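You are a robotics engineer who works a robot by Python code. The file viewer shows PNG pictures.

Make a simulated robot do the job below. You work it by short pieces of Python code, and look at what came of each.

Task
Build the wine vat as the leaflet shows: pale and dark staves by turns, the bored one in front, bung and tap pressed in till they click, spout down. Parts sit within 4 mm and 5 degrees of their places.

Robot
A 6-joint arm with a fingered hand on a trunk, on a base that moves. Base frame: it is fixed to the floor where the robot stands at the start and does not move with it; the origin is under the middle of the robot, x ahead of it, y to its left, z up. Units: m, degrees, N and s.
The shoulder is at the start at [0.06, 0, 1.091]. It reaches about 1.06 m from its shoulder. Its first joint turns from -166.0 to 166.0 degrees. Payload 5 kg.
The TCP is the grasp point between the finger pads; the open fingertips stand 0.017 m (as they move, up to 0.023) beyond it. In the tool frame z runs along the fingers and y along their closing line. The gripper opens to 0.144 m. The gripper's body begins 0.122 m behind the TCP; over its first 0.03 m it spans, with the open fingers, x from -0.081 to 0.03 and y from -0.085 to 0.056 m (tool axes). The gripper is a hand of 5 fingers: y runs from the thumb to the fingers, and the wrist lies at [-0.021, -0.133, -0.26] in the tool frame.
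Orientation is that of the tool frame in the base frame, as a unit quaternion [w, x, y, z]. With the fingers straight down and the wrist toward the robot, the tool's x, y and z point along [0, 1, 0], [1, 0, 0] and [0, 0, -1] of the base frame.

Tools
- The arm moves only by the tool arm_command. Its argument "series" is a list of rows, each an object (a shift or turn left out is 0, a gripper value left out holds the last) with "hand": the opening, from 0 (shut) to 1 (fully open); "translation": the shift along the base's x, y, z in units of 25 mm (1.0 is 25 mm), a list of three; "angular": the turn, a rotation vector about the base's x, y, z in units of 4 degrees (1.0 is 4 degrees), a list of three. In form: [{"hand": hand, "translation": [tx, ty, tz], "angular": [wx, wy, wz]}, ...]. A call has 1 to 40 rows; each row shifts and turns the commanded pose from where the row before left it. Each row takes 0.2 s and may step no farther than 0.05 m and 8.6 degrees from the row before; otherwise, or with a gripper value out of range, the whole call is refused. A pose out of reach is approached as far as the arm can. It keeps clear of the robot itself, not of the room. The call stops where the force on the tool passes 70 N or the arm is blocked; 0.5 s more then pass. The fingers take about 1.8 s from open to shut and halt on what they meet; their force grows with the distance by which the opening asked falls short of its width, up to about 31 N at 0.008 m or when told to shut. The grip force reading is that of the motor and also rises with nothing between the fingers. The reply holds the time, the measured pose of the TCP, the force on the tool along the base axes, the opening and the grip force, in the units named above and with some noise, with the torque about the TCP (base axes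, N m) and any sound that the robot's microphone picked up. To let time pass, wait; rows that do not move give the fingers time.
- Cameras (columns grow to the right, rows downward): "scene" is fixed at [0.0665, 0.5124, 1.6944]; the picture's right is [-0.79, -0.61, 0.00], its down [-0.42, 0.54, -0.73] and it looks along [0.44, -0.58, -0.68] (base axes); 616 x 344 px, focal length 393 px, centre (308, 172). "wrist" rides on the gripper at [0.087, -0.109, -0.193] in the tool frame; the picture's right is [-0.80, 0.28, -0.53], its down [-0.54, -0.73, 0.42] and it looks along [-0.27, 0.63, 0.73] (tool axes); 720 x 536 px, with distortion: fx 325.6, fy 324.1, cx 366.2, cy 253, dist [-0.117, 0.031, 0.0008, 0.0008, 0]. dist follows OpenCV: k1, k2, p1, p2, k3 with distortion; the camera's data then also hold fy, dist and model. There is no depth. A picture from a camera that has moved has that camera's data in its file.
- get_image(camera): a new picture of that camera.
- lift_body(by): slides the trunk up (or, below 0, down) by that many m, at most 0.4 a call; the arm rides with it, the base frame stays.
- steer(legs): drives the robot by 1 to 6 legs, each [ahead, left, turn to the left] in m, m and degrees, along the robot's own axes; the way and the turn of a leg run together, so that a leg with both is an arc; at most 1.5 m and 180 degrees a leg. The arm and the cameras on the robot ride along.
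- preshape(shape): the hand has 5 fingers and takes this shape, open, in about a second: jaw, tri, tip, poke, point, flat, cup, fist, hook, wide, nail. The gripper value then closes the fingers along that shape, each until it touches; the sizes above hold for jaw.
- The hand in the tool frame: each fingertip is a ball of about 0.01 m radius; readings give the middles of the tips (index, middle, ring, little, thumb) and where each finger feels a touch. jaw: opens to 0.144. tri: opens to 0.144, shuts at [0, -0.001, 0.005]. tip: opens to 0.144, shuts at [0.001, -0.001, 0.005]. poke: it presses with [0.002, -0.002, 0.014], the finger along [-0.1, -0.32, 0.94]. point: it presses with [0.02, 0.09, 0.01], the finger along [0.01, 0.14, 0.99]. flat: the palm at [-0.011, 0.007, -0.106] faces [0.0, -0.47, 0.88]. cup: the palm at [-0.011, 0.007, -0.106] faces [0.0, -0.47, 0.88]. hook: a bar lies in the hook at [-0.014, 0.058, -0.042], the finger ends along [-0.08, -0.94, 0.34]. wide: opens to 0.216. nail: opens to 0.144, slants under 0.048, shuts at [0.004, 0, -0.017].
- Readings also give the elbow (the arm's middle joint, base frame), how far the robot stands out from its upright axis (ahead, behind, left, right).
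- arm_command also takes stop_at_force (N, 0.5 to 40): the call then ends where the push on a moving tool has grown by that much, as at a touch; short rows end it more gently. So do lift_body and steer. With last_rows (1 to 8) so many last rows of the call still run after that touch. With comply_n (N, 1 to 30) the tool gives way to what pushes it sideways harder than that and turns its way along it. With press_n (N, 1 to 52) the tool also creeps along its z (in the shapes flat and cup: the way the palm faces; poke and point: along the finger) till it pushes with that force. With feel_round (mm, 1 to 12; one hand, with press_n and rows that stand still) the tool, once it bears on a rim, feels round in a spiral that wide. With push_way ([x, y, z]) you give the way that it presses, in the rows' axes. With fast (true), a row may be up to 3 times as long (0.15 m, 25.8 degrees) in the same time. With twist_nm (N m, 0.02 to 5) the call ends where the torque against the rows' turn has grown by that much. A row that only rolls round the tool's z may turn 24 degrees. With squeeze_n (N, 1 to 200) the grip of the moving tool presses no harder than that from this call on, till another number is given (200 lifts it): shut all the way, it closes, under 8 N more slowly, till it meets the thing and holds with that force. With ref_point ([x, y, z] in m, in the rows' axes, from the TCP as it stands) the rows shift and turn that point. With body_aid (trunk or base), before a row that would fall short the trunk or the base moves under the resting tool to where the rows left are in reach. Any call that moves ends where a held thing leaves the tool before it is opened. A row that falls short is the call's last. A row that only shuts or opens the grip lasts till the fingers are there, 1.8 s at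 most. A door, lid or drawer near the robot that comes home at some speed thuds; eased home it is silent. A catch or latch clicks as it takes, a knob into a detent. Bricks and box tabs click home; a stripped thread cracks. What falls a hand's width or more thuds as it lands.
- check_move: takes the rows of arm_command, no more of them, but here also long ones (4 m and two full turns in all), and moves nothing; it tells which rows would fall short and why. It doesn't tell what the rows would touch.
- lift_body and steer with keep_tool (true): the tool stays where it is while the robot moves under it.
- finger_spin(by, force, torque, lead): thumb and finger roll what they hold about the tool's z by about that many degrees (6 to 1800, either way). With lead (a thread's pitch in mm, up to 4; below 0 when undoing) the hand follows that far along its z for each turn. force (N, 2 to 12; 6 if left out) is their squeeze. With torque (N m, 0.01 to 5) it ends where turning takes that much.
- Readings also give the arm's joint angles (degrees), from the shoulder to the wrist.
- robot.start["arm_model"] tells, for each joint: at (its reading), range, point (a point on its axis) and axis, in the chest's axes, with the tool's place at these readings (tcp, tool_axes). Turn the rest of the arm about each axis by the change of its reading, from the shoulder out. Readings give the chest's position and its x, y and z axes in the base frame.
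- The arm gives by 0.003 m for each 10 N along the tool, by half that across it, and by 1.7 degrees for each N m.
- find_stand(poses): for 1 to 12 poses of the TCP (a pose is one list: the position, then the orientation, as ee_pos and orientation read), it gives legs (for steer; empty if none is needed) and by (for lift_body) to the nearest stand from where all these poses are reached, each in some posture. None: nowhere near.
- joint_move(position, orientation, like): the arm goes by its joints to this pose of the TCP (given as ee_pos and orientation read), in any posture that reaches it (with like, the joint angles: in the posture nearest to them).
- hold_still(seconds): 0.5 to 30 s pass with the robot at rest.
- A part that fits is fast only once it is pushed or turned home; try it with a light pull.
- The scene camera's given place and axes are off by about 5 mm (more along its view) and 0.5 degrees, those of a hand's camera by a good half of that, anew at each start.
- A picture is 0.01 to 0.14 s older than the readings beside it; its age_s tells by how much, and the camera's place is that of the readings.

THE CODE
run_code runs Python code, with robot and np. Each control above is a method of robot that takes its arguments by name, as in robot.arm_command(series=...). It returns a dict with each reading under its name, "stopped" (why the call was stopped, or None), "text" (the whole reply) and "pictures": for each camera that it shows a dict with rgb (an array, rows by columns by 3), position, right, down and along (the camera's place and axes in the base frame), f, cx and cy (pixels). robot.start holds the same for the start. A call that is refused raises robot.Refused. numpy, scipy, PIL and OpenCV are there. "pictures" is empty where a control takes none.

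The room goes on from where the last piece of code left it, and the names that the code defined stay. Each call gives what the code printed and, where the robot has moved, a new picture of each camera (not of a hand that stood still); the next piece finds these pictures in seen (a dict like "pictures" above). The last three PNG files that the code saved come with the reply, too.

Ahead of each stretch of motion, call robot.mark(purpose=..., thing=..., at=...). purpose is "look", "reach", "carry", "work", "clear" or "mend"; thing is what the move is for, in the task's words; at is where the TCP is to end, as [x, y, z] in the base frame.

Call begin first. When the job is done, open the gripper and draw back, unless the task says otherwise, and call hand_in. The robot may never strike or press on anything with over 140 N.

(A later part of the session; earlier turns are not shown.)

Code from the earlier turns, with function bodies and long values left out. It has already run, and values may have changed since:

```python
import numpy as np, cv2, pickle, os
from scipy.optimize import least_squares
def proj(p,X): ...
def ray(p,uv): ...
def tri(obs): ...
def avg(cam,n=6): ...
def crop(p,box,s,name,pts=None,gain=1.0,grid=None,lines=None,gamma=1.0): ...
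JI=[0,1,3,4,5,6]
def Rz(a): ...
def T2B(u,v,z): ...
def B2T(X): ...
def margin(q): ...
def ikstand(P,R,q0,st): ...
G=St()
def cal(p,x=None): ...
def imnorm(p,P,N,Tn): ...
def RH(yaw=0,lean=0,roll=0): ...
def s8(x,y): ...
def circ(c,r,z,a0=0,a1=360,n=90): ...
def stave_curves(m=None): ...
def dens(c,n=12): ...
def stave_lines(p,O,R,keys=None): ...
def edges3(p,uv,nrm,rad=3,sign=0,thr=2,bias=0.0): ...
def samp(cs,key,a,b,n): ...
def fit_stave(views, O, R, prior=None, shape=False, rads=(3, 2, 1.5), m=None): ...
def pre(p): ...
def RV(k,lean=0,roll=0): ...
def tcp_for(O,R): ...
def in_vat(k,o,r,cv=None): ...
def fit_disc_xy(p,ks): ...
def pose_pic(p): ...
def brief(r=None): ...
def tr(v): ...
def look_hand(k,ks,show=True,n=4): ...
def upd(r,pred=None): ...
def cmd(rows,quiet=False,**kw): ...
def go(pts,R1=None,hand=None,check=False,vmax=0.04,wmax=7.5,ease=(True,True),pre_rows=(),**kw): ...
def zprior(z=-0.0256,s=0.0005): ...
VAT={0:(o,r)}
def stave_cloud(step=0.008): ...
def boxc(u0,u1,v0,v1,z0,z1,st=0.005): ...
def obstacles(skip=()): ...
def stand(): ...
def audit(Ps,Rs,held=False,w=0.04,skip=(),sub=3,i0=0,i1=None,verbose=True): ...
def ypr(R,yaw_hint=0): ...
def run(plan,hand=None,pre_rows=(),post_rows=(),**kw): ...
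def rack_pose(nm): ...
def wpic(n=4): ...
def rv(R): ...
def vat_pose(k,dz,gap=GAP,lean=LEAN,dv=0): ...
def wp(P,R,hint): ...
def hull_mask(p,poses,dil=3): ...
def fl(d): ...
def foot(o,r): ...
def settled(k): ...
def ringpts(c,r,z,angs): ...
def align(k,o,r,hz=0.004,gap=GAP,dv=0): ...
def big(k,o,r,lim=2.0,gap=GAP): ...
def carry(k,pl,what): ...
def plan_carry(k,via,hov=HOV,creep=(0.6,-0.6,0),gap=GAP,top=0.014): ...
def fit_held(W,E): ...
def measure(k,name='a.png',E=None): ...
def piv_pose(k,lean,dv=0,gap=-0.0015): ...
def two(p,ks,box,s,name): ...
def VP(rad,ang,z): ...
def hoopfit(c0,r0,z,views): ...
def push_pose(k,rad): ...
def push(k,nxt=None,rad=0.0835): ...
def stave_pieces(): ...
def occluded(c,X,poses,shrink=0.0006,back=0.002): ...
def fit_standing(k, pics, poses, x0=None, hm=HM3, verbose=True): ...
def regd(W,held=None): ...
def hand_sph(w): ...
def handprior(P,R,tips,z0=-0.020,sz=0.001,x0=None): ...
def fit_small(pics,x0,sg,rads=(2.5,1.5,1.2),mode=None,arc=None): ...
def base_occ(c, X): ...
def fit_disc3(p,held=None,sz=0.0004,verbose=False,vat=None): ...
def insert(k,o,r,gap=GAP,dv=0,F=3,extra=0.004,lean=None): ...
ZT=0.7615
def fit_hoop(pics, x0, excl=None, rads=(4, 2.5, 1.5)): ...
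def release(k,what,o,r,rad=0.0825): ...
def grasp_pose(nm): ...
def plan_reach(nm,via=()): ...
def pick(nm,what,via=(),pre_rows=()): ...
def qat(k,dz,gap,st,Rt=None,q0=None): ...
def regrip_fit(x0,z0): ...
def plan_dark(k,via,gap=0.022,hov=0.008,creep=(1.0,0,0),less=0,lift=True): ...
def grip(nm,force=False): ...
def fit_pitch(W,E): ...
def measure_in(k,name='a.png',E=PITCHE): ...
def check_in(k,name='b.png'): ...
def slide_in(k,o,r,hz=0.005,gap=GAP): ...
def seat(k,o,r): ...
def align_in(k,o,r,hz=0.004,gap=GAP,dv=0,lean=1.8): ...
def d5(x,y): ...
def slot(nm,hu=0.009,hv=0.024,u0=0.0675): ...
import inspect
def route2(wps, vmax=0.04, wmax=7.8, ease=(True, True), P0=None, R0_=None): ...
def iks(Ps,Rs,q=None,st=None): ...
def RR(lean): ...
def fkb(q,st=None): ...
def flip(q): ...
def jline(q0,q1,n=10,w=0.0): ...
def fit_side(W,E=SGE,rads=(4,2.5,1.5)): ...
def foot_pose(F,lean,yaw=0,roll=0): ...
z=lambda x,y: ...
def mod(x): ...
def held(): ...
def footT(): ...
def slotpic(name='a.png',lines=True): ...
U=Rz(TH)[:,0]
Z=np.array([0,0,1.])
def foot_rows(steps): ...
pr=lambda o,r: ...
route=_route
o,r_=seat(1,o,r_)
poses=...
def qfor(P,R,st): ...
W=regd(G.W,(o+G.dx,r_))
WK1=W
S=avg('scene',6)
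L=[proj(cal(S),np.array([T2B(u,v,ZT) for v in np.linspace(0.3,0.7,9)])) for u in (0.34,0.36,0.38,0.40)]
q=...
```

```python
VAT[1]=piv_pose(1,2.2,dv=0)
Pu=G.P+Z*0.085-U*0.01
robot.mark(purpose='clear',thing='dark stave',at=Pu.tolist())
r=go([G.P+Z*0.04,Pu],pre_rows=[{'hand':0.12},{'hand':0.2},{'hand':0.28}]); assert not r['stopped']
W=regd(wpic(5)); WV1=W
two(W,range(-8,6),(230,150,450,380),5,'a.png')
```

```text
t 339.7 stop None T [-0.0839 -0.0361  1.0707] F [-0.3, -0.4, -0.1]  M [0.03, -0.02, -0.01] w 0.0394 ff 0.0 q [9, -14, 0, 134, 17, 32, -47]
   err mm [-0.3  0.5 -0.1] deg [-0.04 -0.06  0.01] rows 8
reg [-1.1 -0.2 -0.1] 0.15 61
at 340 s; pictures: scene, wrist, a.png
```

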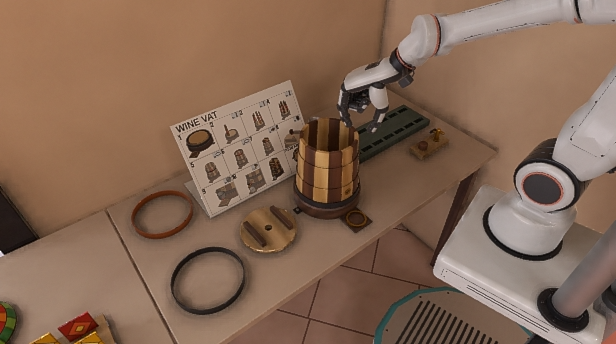

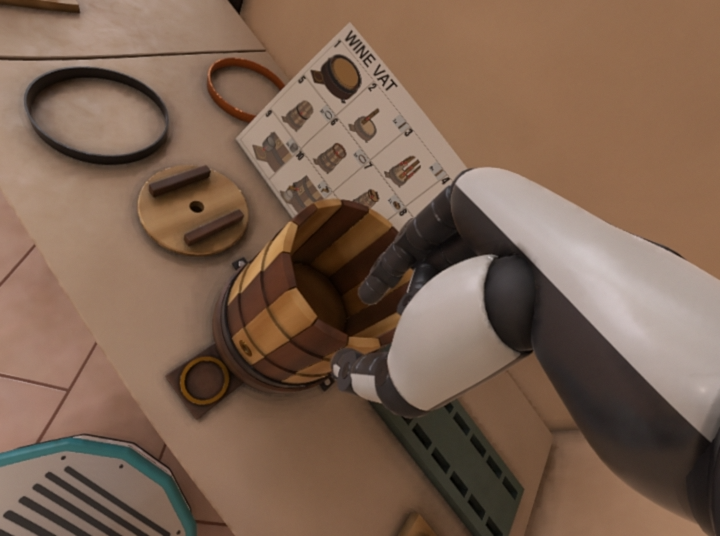

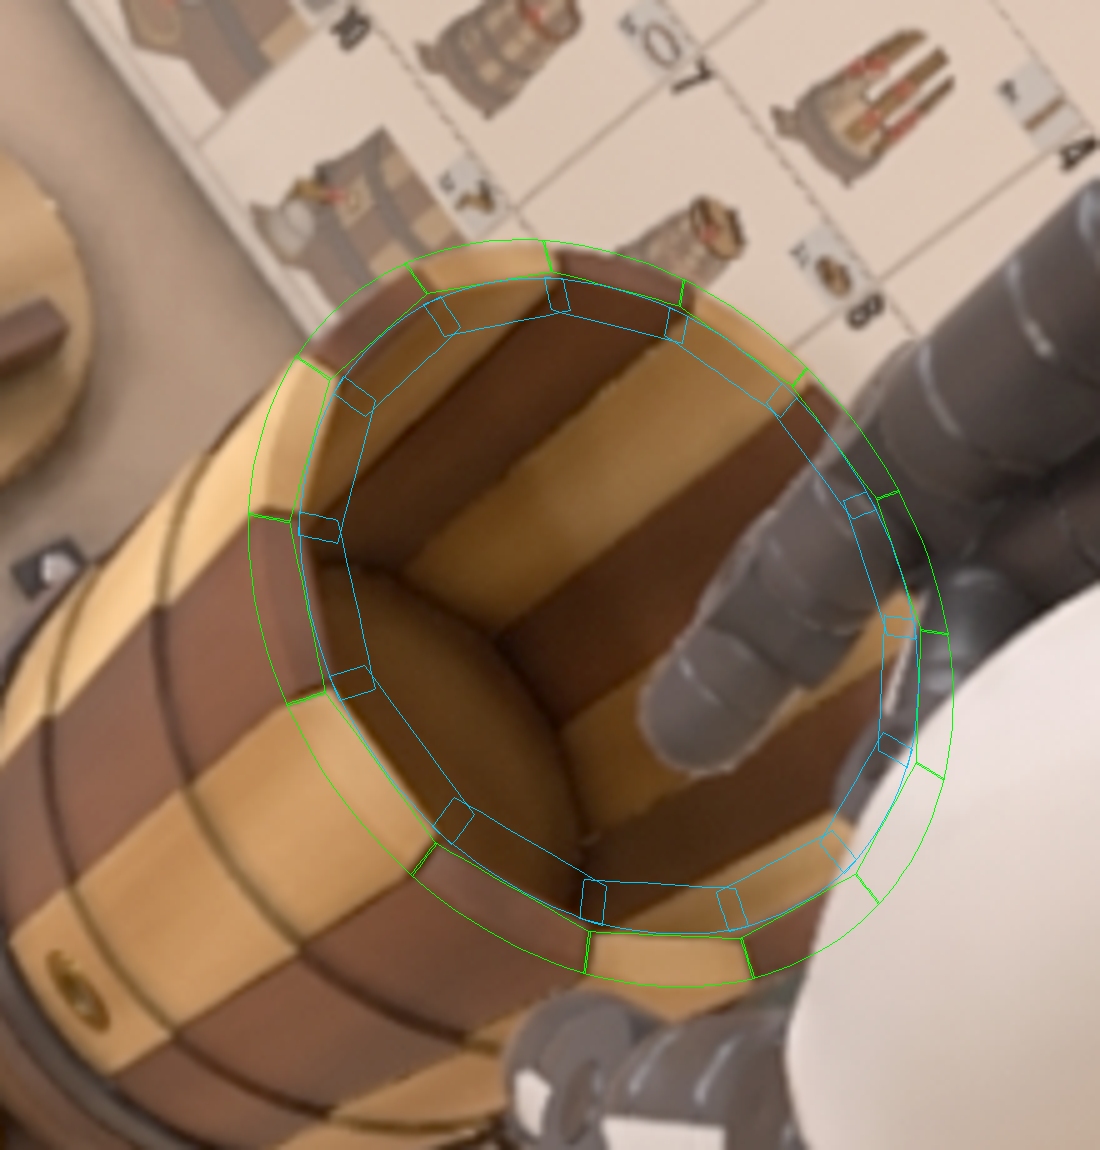

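```python
robot.mark(purpose='reach',thing='black hoop',at=T2B(-0.054,0.451,0.755).tolist())
st=stand(); d=Rz(-st[2])@np.array([0.06-st[0],0.03-st[1],0])
r=upd(robot.steer(legs=[[float(d[0]),float(d[1]),0]])); brief(); assert not r['stopped']
r=upd(robot.lift_body(by=-0.09)); brief(); print(stand())
r=upd(robot.preshape(shape='wide')); brief(); print(r['fingertips'])
S=avg('scene',4); W=wpic(4)
crop(S,(170,100,370,280),5,'a.png',gain=1.1)
```

```text
t 341.8 stop None T [-0.0553  0.25    1.0712] F [-0.5, 0.0, -0.4]  M [0.04, -0.01, -0.01] w 0.0394 ff 0.0 q [9, -14, 0, 134, 17, 32, -47]
t 343.4 stop None T [-0.0545  0.2514  0.9815] F [-0.6, 0.5, -0.1]  M [0.02, -0.02, -0.02] w 0.0394 ff 0.0 q [9, -14, 0, 134, 17, 32, -47]
(0.0612, 0.0335, np.float64(0.1088618500778896), -0.029300000000000104)
t 344.3 stop None T [-0.0544  0.2515  0.9811] F [0.0, -1.6, 0.1]  M [0.01, -0.04, 0.04] w 0.2041 ff 0.0 q [9, -14, 0, 134, 17, 32, -47]
[[0.0056, 0.114, -0.0223], [-0.0159, 0.1129, -0.0207], [-0.0405, 0.1123, -0.0259], [-0.0669, 0.1032, -0.0442], [-0.0012, -0.1168, -0.0196]]
at 344 s; pictures: scene, wrist, a.png
```

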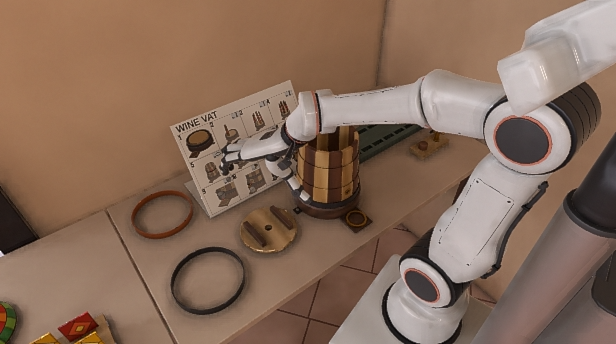

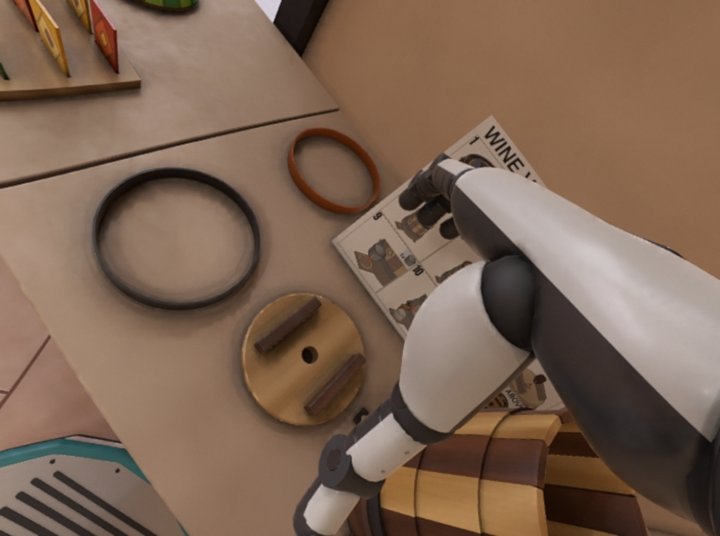

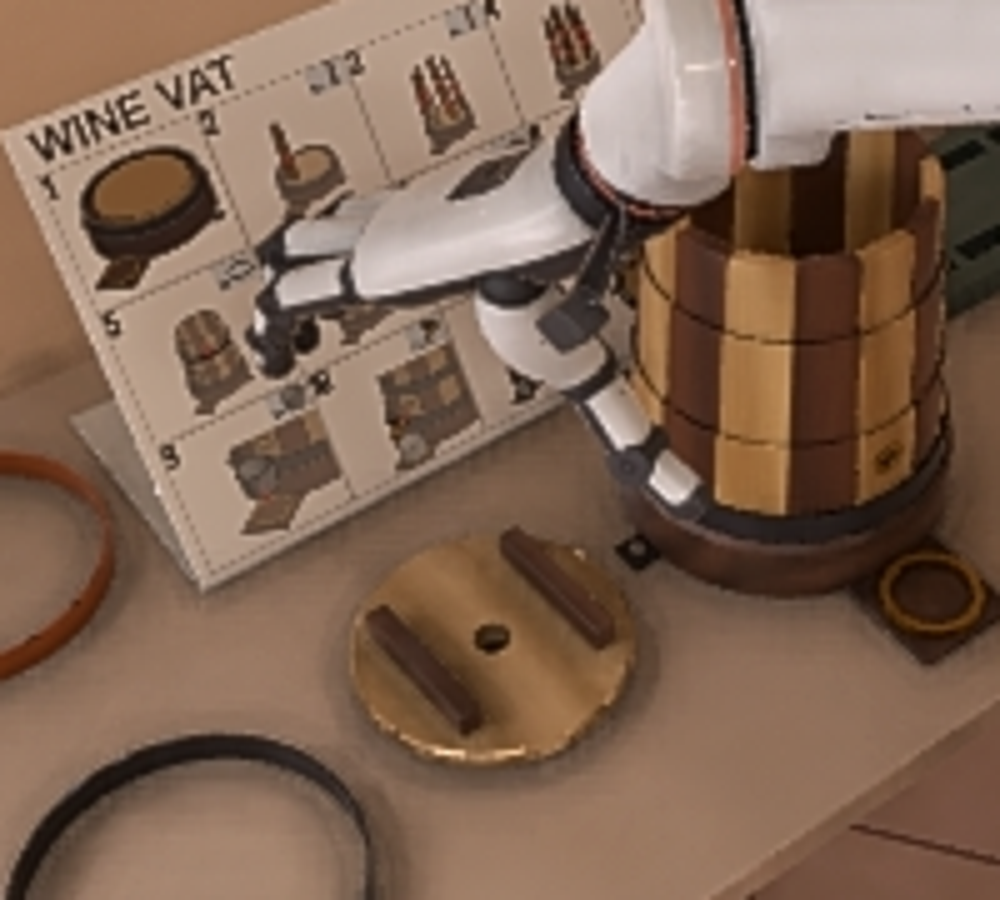

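```python
WW1=W; SW1=S
def on_toolx(p,uv,x):
    q=cal(p); d=ray(q,*uv) if len(inspect.signature(ray).parameters)>2 else ray(q,uv)
    if isinstance(d,tuple): d=d[1]
    c=G.R.T@(q['position']-G.P); d=G.R.T@d; return (c+d*(x-c[0])/d[0]).round(4)
tips=np.array(G.r['fingertips'])
crop(S,(210,125,330,215),10,'a.png',gain=1.2,grid=10,pts=proj(cal(S),G.P+tips@G.R.T))
crop(W,(270,130,560,536),3,'b.png',gain=1.2,grid=20,pts=proj(cal(W),G.P+tips@G.R.T))
```

```text
at 344 s; pictures: a.png, b.png
```

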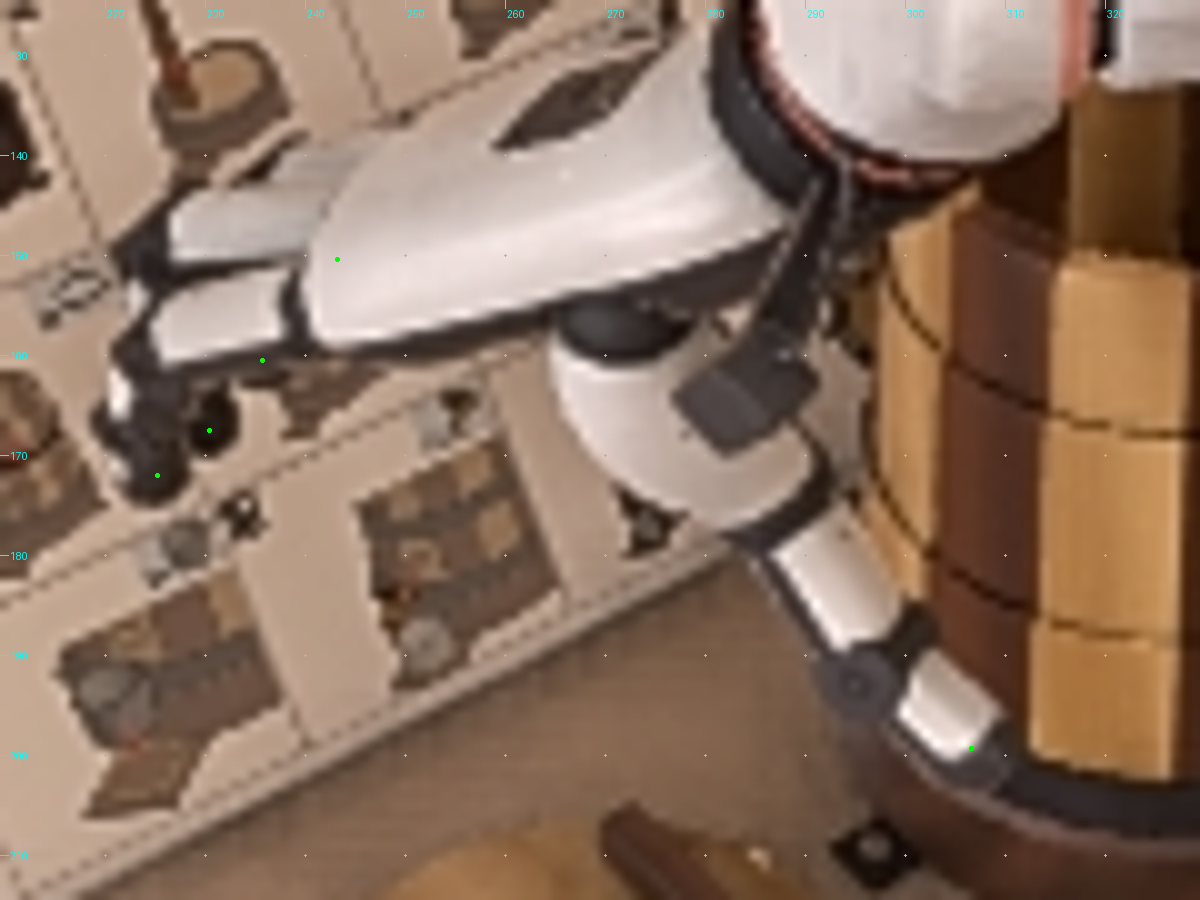

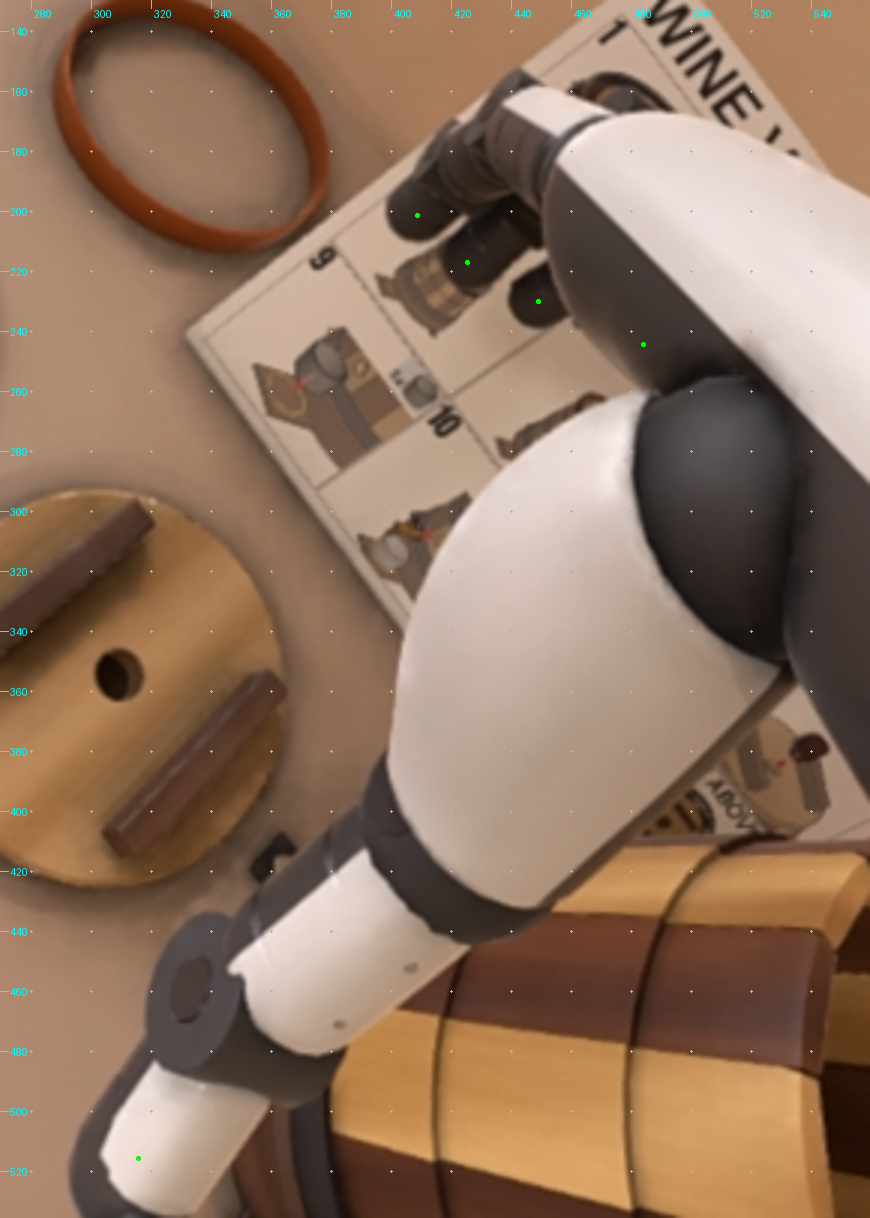

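```python
def tt(a,b):
    X,e=tri([(cal(SW1),np.array(a)),(cal(WW1),np.array(b))]); return (G.R.T@(X-G.P)).round(4),e
print('thumb IP disc',tt((295,192.7),(333.5,459)))
print('thumb white distal end',tt((306.5,198.5),(318,527)))
print('thumb white distal start',tt((301,192.5),(341,490)))
print('thumb white prox end',tt((296.5,187.5),(364,473)))
print('thumb white prox start',tt((290,177),(406,432)))
print('index PIP white',tt((225,158),(441,161)))
print('index MCP',tt((238,155),(463,169)))
xb=fit_hoop([WW1],[0.6215,0.2234,0.7815,0.0963,0.0933,0.0008])
xc=fit_hoop([WW1],[0.9052,0.1535,0.7815,0.0897,0.0867,0.0008])
xb2=fit_hoop([WW1,WV1,WK1],[0.6215,0.2234,0.7815,0.0963,0.0933,0.0008])
crop(WW1,(80,110,390,330),4,'a.png',gain=1.2,lines=[proj(cal(WW1),circ(x[:2],rr,zz)) for x in (xb,xc) for rr,zz in ((x[3],x[2]),(x[4],x[2]))])
```

```text
thumb IP disc (array([ 0.0111, -0.0929, -0.0433]), [array([ 0.1, -0. ]), array([-0.2, -0.4])])
thumb white distal end (array([ 0.0019, -0.1194, -0.0283]), [array([ 0.5, -0.5]), array([-2.4, -3.1])])
thumb white distal start (array([ 0.0005, -0.1032, -0.0388]), [array([ 0.1, -0.1]), array([-0.4, -0.5])])
thumb white prox end (array([ 0.0024, -0.094 , -0.0545]), [array([ 0.6, -0.5]), array([-2.8, -3.2])])
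thumb white prox start (array([ 0.0065, -0.0793, -0.0846]), [array([ 0.1, -0.1]), array([-0.7, -0.7])])
index PIP white (array([ 0.0193,  0.0933, -0.0852]), [array([-0.1,  0.9]), array([ 3. , -0.4])])
index MCP (array([ 0.022 ,  0.0495, -0.1133]), [array([-0.2,  0.7]), array([ 3.1, -0.1])])
hoop [0.6217 0.2221] [-0.0535  0.45  ] top 0.7832 ro,ri,taper [0.0943 0.0926 0.0008] rms 0.35 126
hoop [0.903  0.1546] [0.2357 0.4562] top 0.7858 ro,ri,taper [0.0869 0.0886 0.0007] rms 0.2 122
hoop [0.6221 0.2236] [-0.0535  0.4516] top 0.7804 ro,ri,taper [0.096  0.0934 0.0001] rms 0.44 397
at 344 s; pictures: a.png
```

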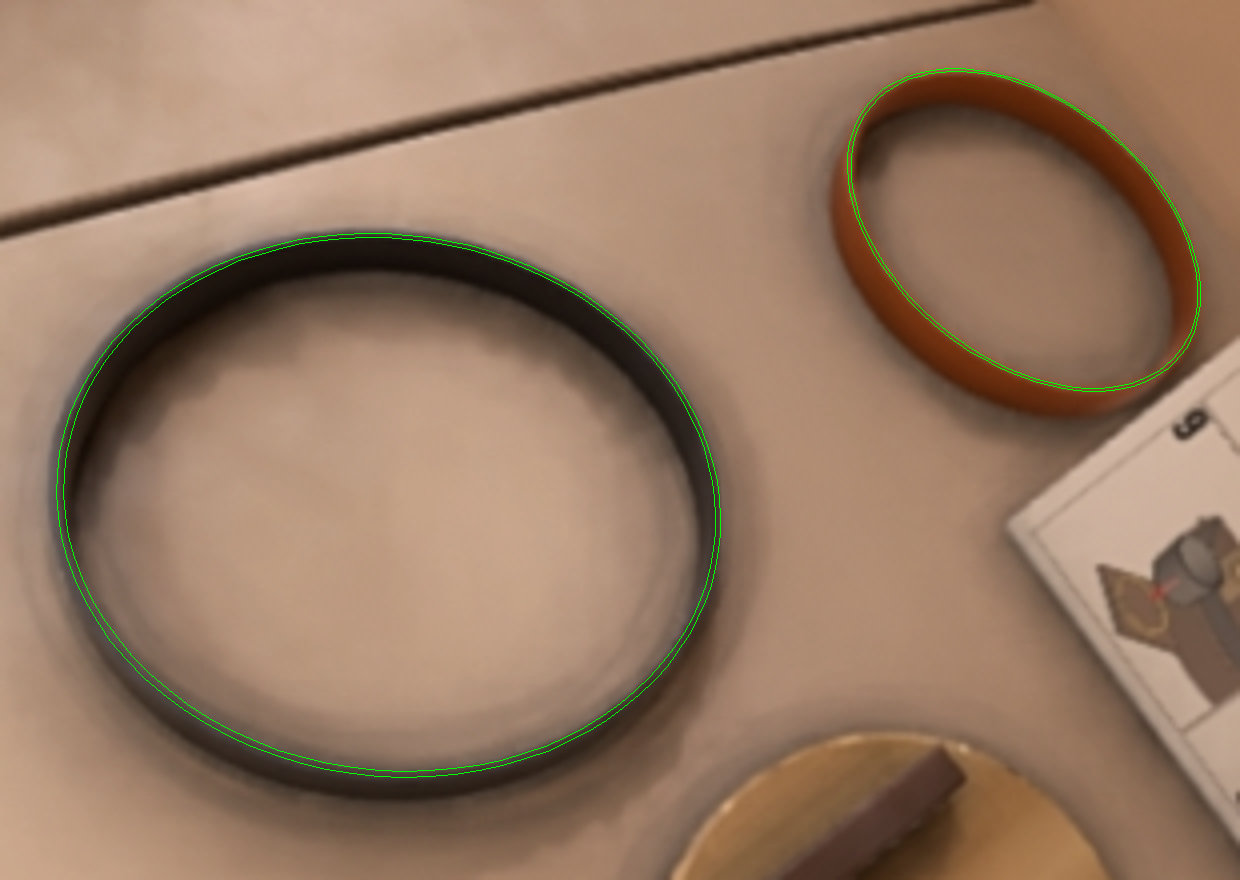

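```python
HBc=np.array([0.6219,0.2230,ZT]); Rh=RH(75)
Pg=HBc-Rh@np.array([-0.005,0.0045,0]); Pg[2]=0.7515
pl=route([(T2B(-0.058,0.36,0.93),None,None,None),(Pg+Z*0.075,75,0,0),(Pg+Z*0.03,75,0,0)])
print(iks(pl[0],pl[1])[::2].round())
r=run(pl,hand=1.0); assert not r['stopped']; print(r['fingertips'])
W=wpic(5); WW2=W
xb=fit_hoop([W],[0.6219,0.2230,0.7815,0.0963,0.0933,0.0008])
print('centre in tool',G.R.T@(np.r_[xb[:2],ZT]-G.P))
crop(W,(120,130,560,536),2.5,'a.png',gain=1.2,lines=[proj(cal(W),circ(HBc,rr,zz)) for rr,zz in ((0.0963,0.7815),(0.0933,0.7815))])
S=avg('scene',4); crop(S,(140,170,300,330),6,'b.png',gain=1.2)
```

```text
[[   9.  -14.    0.  134.   18.   32.  -48.    0.]
 [   5.  -10.    0.  133.   24.   32.  -56.    0.]
 [  -1.   -1.    0.  130.   38.   31.  -77.    0.]
 [  -5.    9.    0.  125.   47.   35.  -99.    0.]
 [  -8.   21.    0.  120.   57.   36. -118.    0.]
 [  -8.   26.    0.  120.   65.   35. -127.    0.]]
t 347.0 stop None T [-0.0593  0.4478  0.7805] F [0.6, 0.4, 0.2]  M [-0.01, -0.01, 0.01] w 0.2159 ff 0.0 q [-8, 26, 0, 120, 66, 34, -127]
   err mm [ 0.2 -0.2 -1. ] deg [-0.01  0.05 -0.1 ] rows 10
[[0.0089, 0.1171, -0.0249], [-0.0141, 0.118, -0.025], [-0.0387, 0.1183, -0.0287], [-0.065, 0.111, -0.0543], [0.0, -0.1204, -0.023]]
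hoop [0.6209 0.2221] [-0.0543  0.4499] top 0.7853 ro,ri,taper [0.0932 0.0931 0.0017] rms 0.56 75
centre in tool [-0.0043  0.0033  0.019 ]
at 347 s; pictures: scene, wrist, a.png, b.png
```

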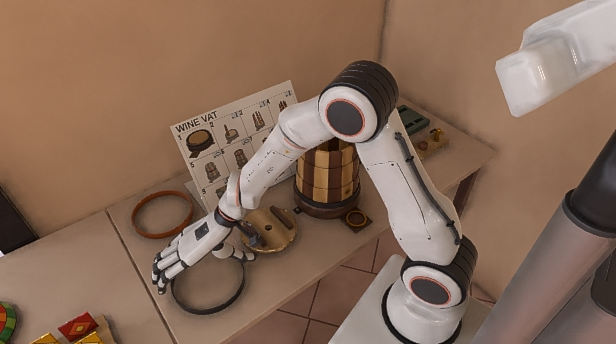

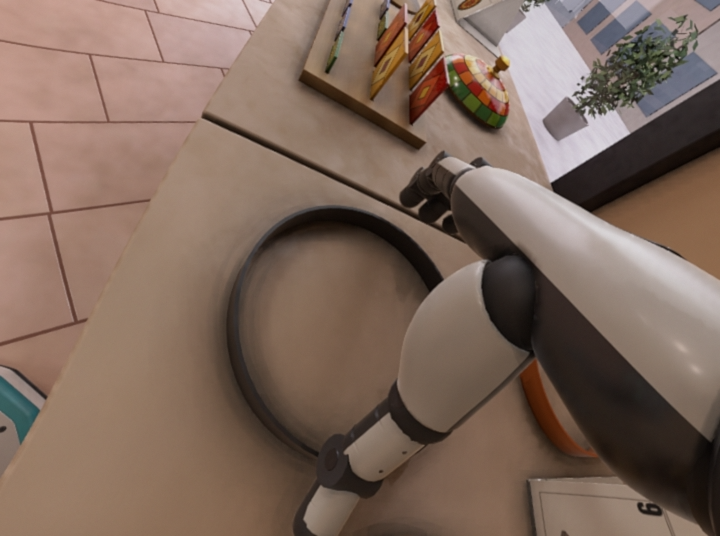

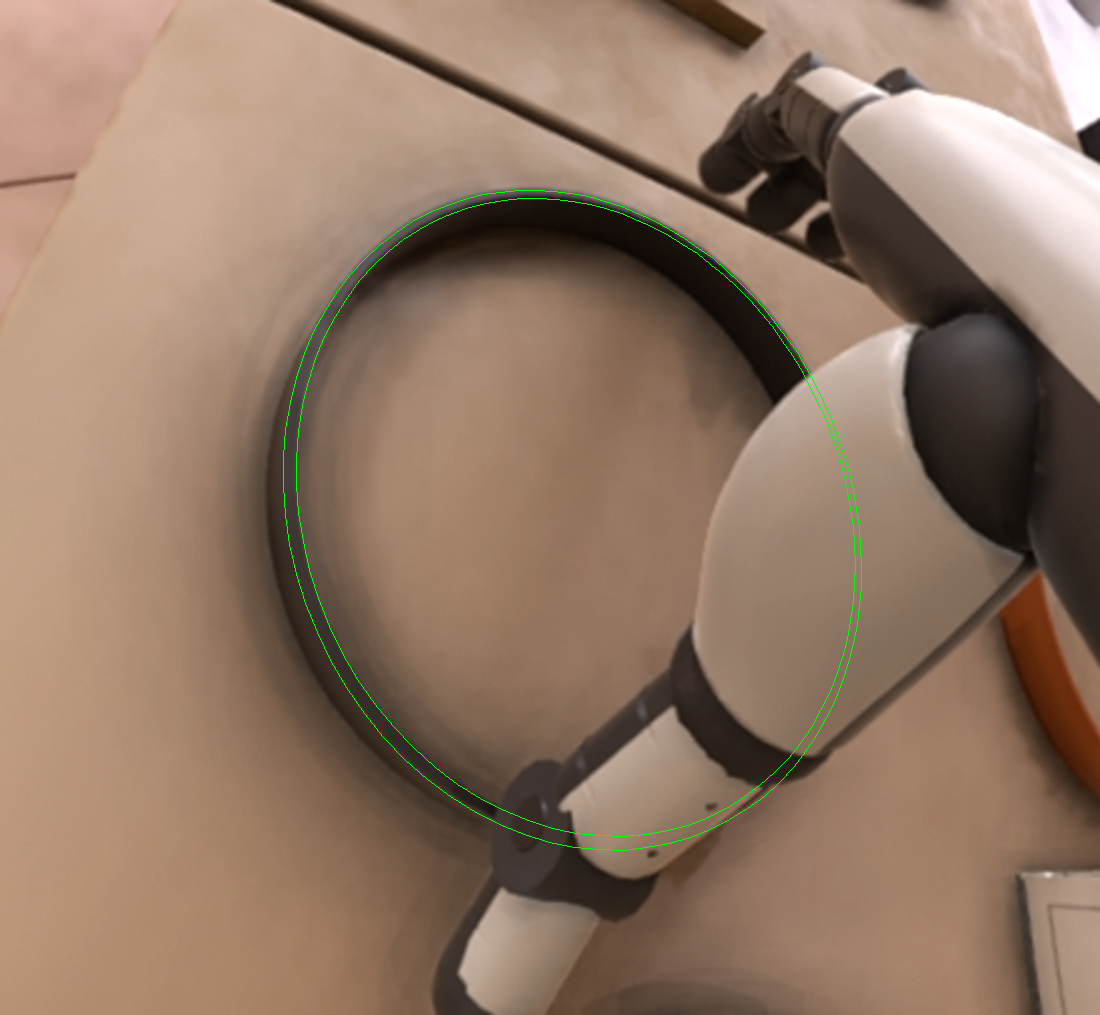

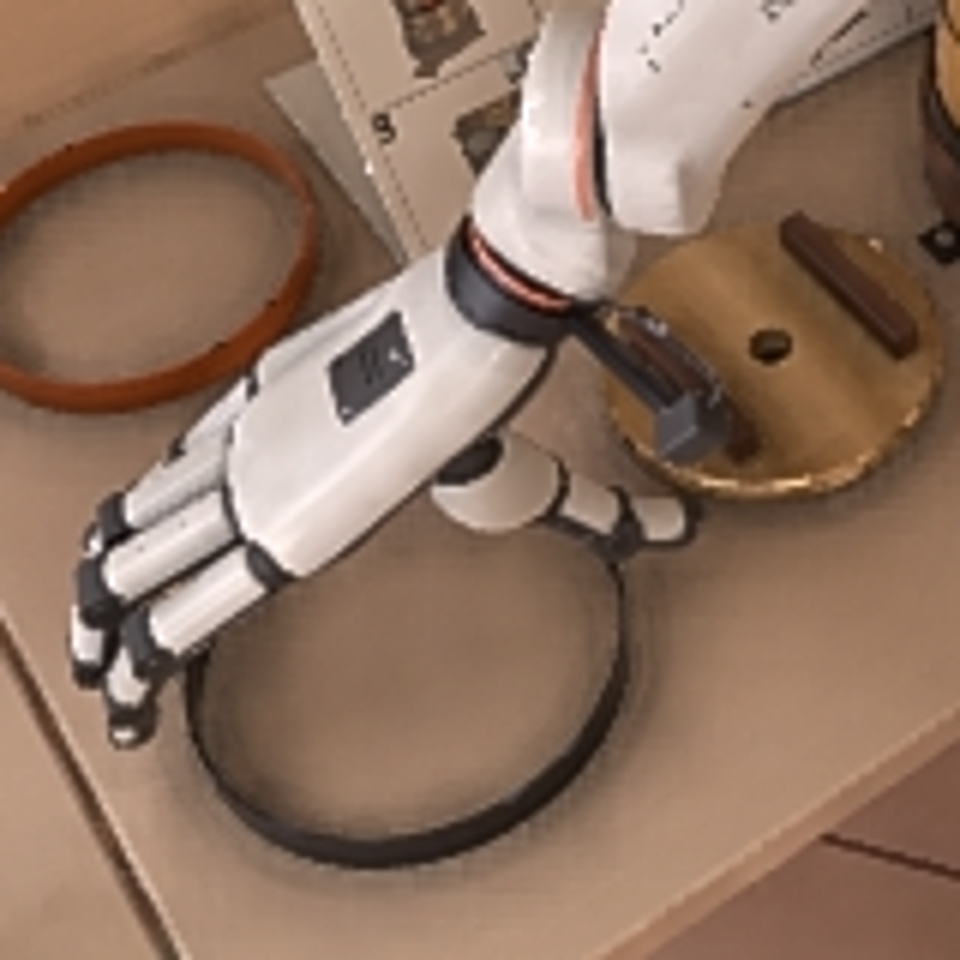

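```python
dz=0.7545-G.P[2]
r=cmd([{'translation':tr(Z*dz*f)} for f in (0.25,0.25,0.2,0.15,0.1,0.05)],stop_at_force=3); 
r=cmd([{'hand':0.84}],squeeze_n=14); print(r['fingertips'],r.get('touch'))
W=wpic(4); S=avg('scene',4); crop(S,(140,210,280,330),7,'b.png',gain=1.2)
crop(W,(200,130,560,536),2.5,'a.png',gain=1.3,lines=[proj(cal(W),circ(HBc,rr,zz)) for rr,zz in ((0.0963,0.7815),(0.0933,0.7815))])
```

```text
t 348.9 stop None T [-0.0594  0.4476  0.7549] F [0.1, -0.1, 2.7]  M [-0.18, 0.07, -0.01] w 0.2159 ff 0.1 q [-8, 29, 0, 120, 70, 33, -132]
   err mm [-0.1 -0.2  0.4] deg [-0.11  0.07 -0.02] rows 6
t 349.9 stop None T [-0.0593  0.4474  0.7559] F [-1.3, 0.1, 6.5] [-0.61, -0.64, 5.44] M [-0.39, 0.22, -0.03] w 0.2044 ff 4.7 q [-8, 29, 0, 120, 70, 33, -131]
   err mm [ 0.1 -0.2  1. ] deg [-0.12  0.05 -0.08] rows 1
[[0.0091, 0.109, -0.0165], [-0.0154, 0.1095, -0.0165], [-0.039, 0.1047, -0.015], [-0.062, 0.0997, -0.0418], [-0.0007, -0.1149, -0.0202]] [[0.0081, 0.1001, -0.0261], [-0.0122, 0.1121, -0.0051], None, None, [-0.001, -0.0908, -0.0248]]
at 350 s; pictures: scene, wrist, b.png, a.png
```

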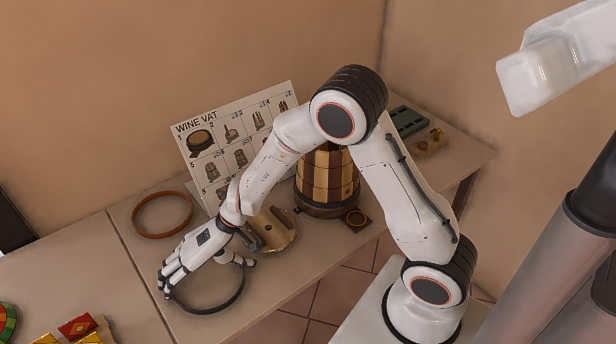

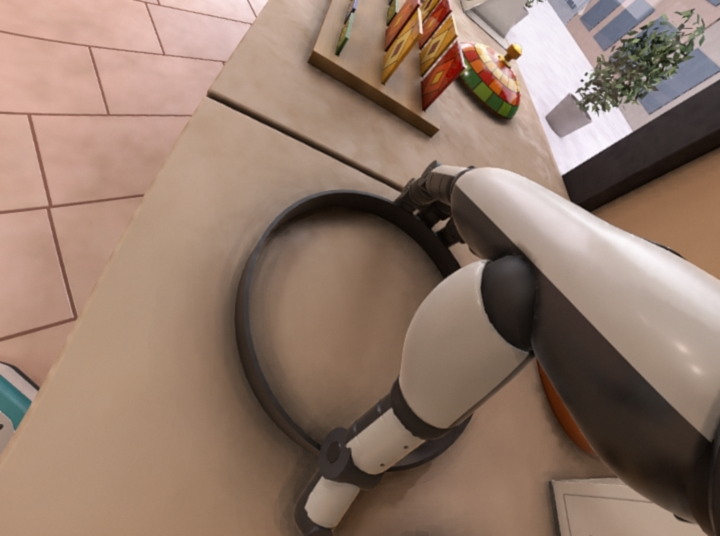

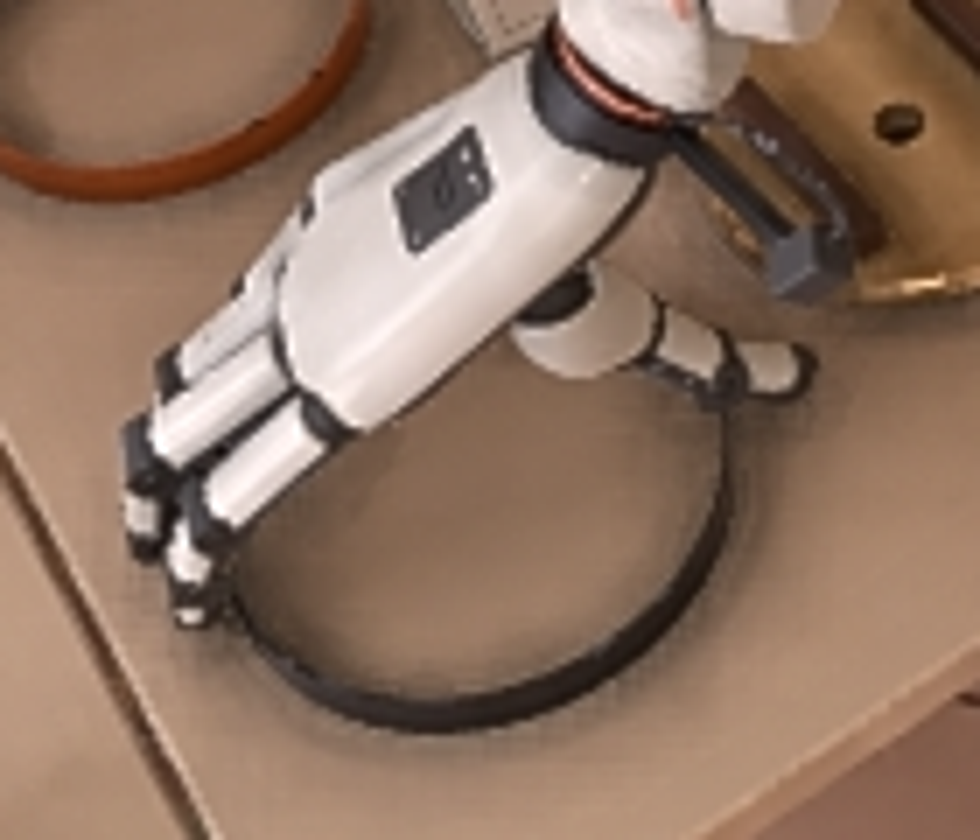

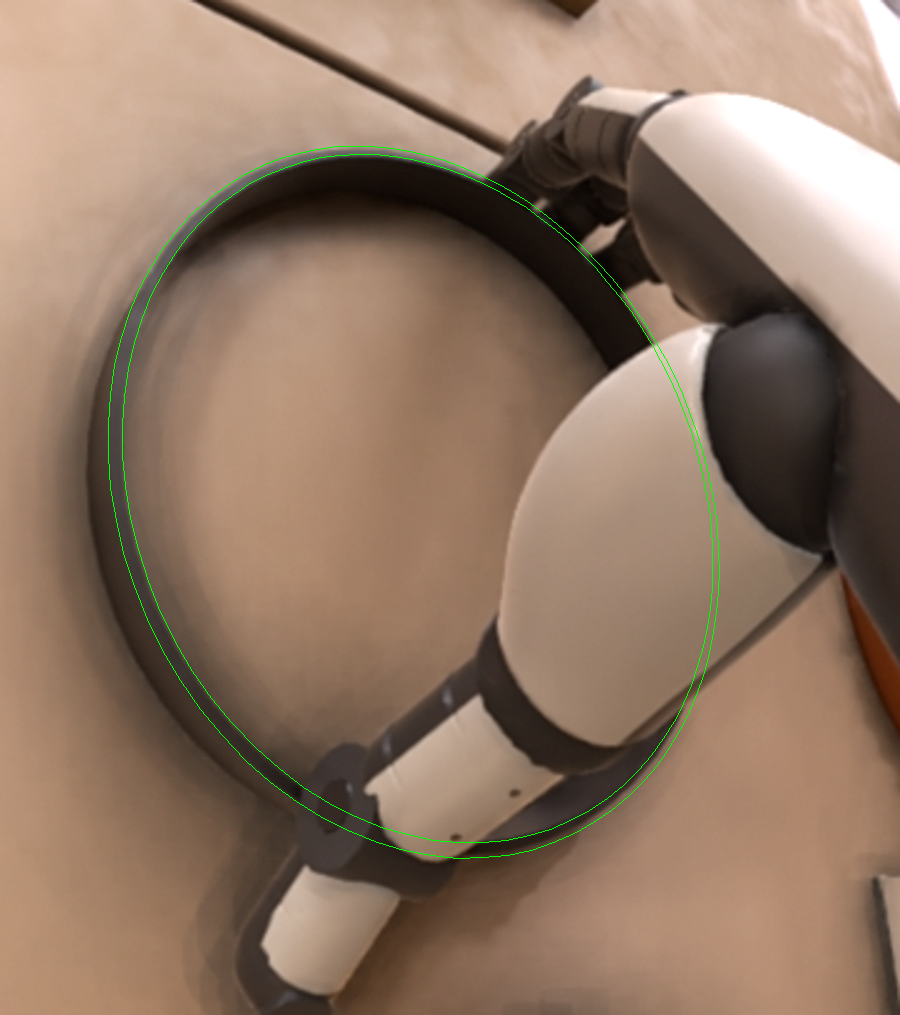

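```python
r=cmd([{'translation':tr(Z*0.001)},{'translation':tr(Z*0.001)},{},{}]); print(r['fingertips'],r.get('touch'))
if not r['stopped']:
    r=cmd([{'translation':tr(Z*d)} for d in (0.002,0.003,0.004,0.004,0.002)]+[{},{}]); print(r['fingertips'],r.get('touch'))
W=wpic(4); S=avg('scene',4); crop(S,(140,210,280,330),7,'b.png',gain=1.2)
crop(W,(200,130,560,536),2.5,'a.png',gain=1.3,lines=[proj(cal(W),circ(HBc,rr,zz)) for rr,zz in ((0.0963,0.7815),(0.0933,0.7815))])
```

```text
t 350.7 stop None T [-0.0591  0.4477  0.7578] F [0.1, -0.9, 2.7] [0.05, 0.15, 3.22] M [-0.29, 0.09, -0.01] w 0.2036 ff 5.3 q [-8, 29, 0, 120, 70, 33, -130]
   err mm [ 0.2  0.2 -0.2] deg [-0.14  0.09 -0.02] rows 4
[[0.0089, 0.1101, -0.0166], [-0.0154, 0.1095, -0.0165], [-0.039, 0.1047, -0.015], [-0.062, 0.0997, -0.0418], [-0.0007, -0.1149, -0.0202]] [[0.0083, 0.0998, -0.0254], None, None, None, [-0.0006, -0.0907, -0.0236]]
t 352.2 stop stopped in row 6: the held thing left the tool; the commanded pose is now the measured one T [-0.0596  0.4482  0.7709] F [0.5, 0.8, 3.2]  M [-0.13, 0.06, 0.0] w 0.1951 ff 4.6 q [-8, 27, 0, 120, 67, 34, -128]
    {'stopped in row 6': 'the held thing left the tool; the commanded pose is now the measured one'}
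   err mm [-0.3  0.6 -1.8] deg [ 0.12 -0.02 -0.  ] rows 7
[[0.0089, 0.1041, -0.012], [-0.0153, 0.1048, -0.0127], [-0.0394, 0.1013, -0.0118], [-0.0617, 0.0981, -0.0403], [0.001, -0.1062, -0.0138]] [[0.0072, 0.0964, -0.012], [-0.0156, 0.0961, -0.0114], None, None, [0.0006, -0.0942, -0.011]]
at 352 s; pictures: scene, wrist, b.png, a.png
```

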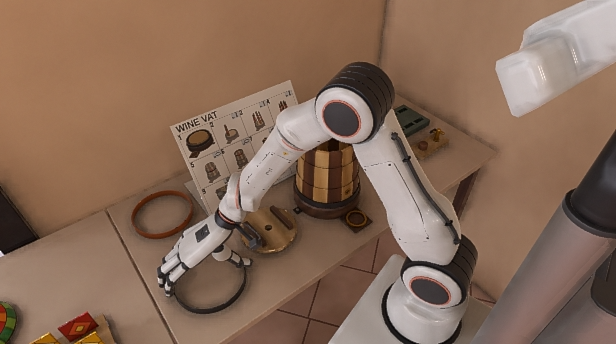

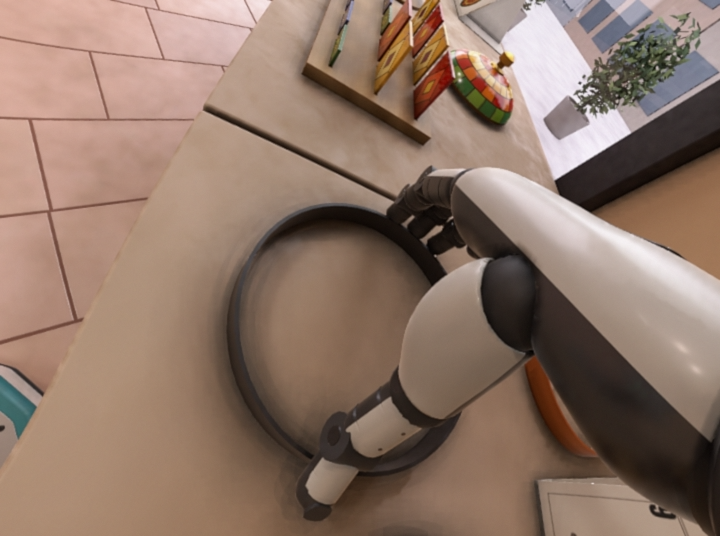

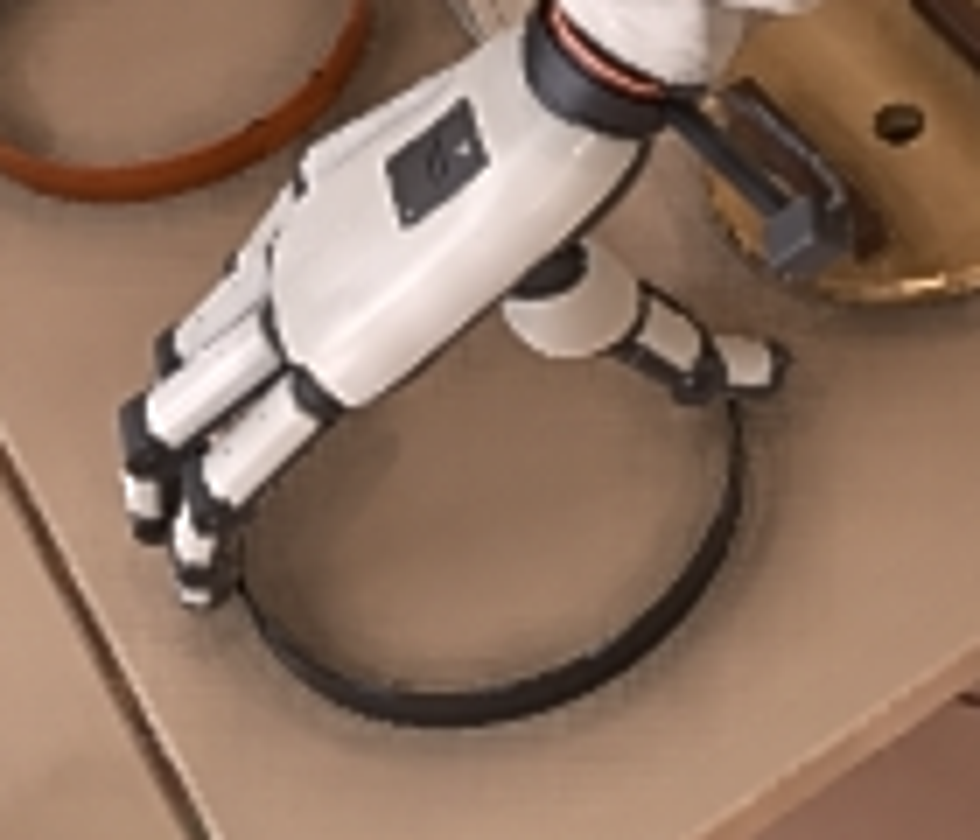

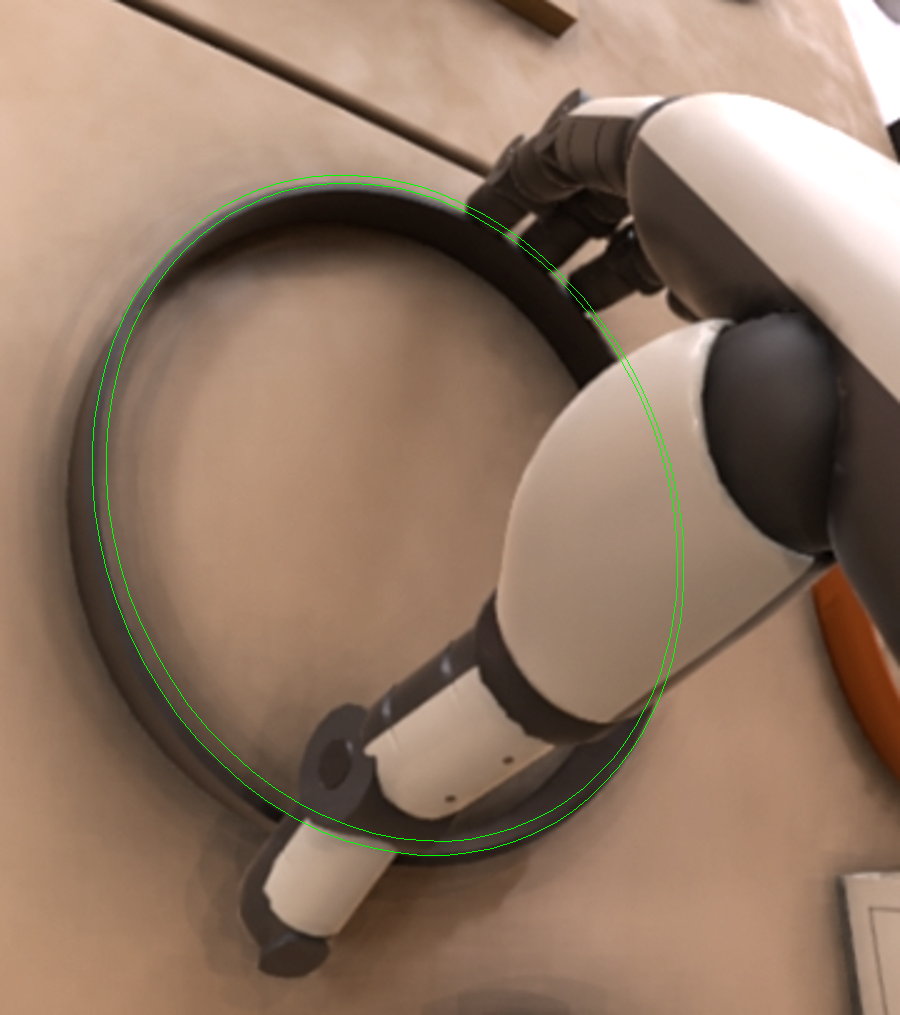

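```python
from matplotlib.path import Path as _MP
```

```text
Traceback (most recent call last):
  File "code132", line 1, in <module>
    from matplotlib.path import Path as _MP
ModuleNotFoundError: No module named 'matplotlib'
at 352 s; pictures: none, as the robot has not moved
```

```python
def polymask(polys,shape=(536,720)):
    m=np.zeros(shape,np.uint8)
    for p in polys: cv2.fillPoly(m,[np.array(p,np.int32)],1)
    return m
MWIDE=polymask([[(380,195),(425,160),(480,160),(720,270),(720,536),(285,536),(295,465),(320,405),(390,365),(400,310),(440,270),(420,255),(385,225)]])
MTRI=polymask([[(345,290),(365,235),(400,200),(460,162),(500,162),(720,270),(720,536),(590,490),(520,365),(420,420),(375,395),(330,375),(335,325)]])
def ring_frame(n):
    n=n/np.linalg.norm(n); a=np.cross([0,1,0],n); a/=np.linalg.norm(a); return a,np.cross(n,a),n
def ring_pts(c,n,r,h,t):
    a,b,n=ring_frame(n); N=np.cos(t)[:,None]*a+np.sin(t)[:,None]*b; Tn=-np.sin(t)[:,None]*a+np.cos(t)[:,None]*b
    return c+N*r+n*h,N,Tn
def fit_ring(views,c,n,dims,prior=None,rads=(5,3,2,1.5),thr=5,sign=True):
    # c: centre of the bottom plane, n: axis ; views: (pic,mask,weight)
    ro,ri,h=dims; t=np.radians(np.arange(0,360,4.)); x=np.r_[c,n[:2]/n[2]*0.1]
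    K={'to':(ro,h,1),'ti':(ri,h,-1),'bo':(ro,0,1),'bi':(ri,0,-1)}
    un=lambda x:np.r_[x[3:]*10,1]/np.linalg.norm(np.r_[x[3:]*10,1])
    for rad in rads:
        obs=[]
        for p,mask,w in views:
            q=cal(p); cam=q['position']
            for k,(r_,h_,sg) in K.items():
                P,N,Tn=ring_pts(x[:3],un(x),r_,h_,t); f=((cam-P)*N).sum(1)/((cam-P)@un(x))
                vis=(f>0.03) if k in('ti','bo') else (f<-0.03)
                uv,nn=imnorm(q,P,N,Tn); e,ok,g=edges3(p,uv,nn,rad=rad,sign=sg if sign else 0,thr=thr); ok&=vis
                if mask is not None:
                    ii=np.clip(uv.round().astype(int),0,[mask.shape[1]-1,mask.shape[0]-1]); ok&=mask[ii[:,1],ii[:,0]]==0
                obs.append((q,r_,h_,ok,e,nn,w))
        def f(x):
            res=[w*((proj(q,ring_pts(x[:3],un(x),r_,h_,t)[0])-e)*nn).sum(1)[ok] for q,r_,h_,ok,e,nn,w in obs]
            if prior: res.append(np.repeat(prior(x[:3],un(x)),3))
            return np.concatenate(res)
        s=least_squares(f,x,x_scale=.001,loss='soft_l1',f_scale=0.4); x=s.x
    return x[:3],un(x),float(np.sqrt(np.mean(s.fun**2))),len(s.fun)
def ring_lines(p,c,n,dims):
    t=np.radians(np.arange(0,361,4.)); return [proj(cal(p),ring_pts(c,n,r,h,t)[0]) for r,h in ((dims[0],dims[2]),(dims[1],dims[2]),(dims[0],0))]
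DB=(0.0960,0.0934,0.0192); DC=(0.0895,0.0869,0.0192)
W=wpic(5)
c,n,rms,m=fit_ring([(W,MWIDE,1)],HBc-G.R[:,1]*0.003,Z,DB,prior=lambda c,n:np.r_[(c[2]-ZT)/0.001,n[:2]/0.003]); print(B2T(c),n,rms,m)
crop(W,(200,130,560,536),2.5,'a.png',gain=1.3,lines=ring_lines(W,c,n,DB)); HBc=np.r_[c[:2],ZT]
```

```text
[-0.0544  0.4481  0.7598] [0.0009 0.001  1.    ] 0.7259620848515124 72
at 352 s; pictures: a.png
```

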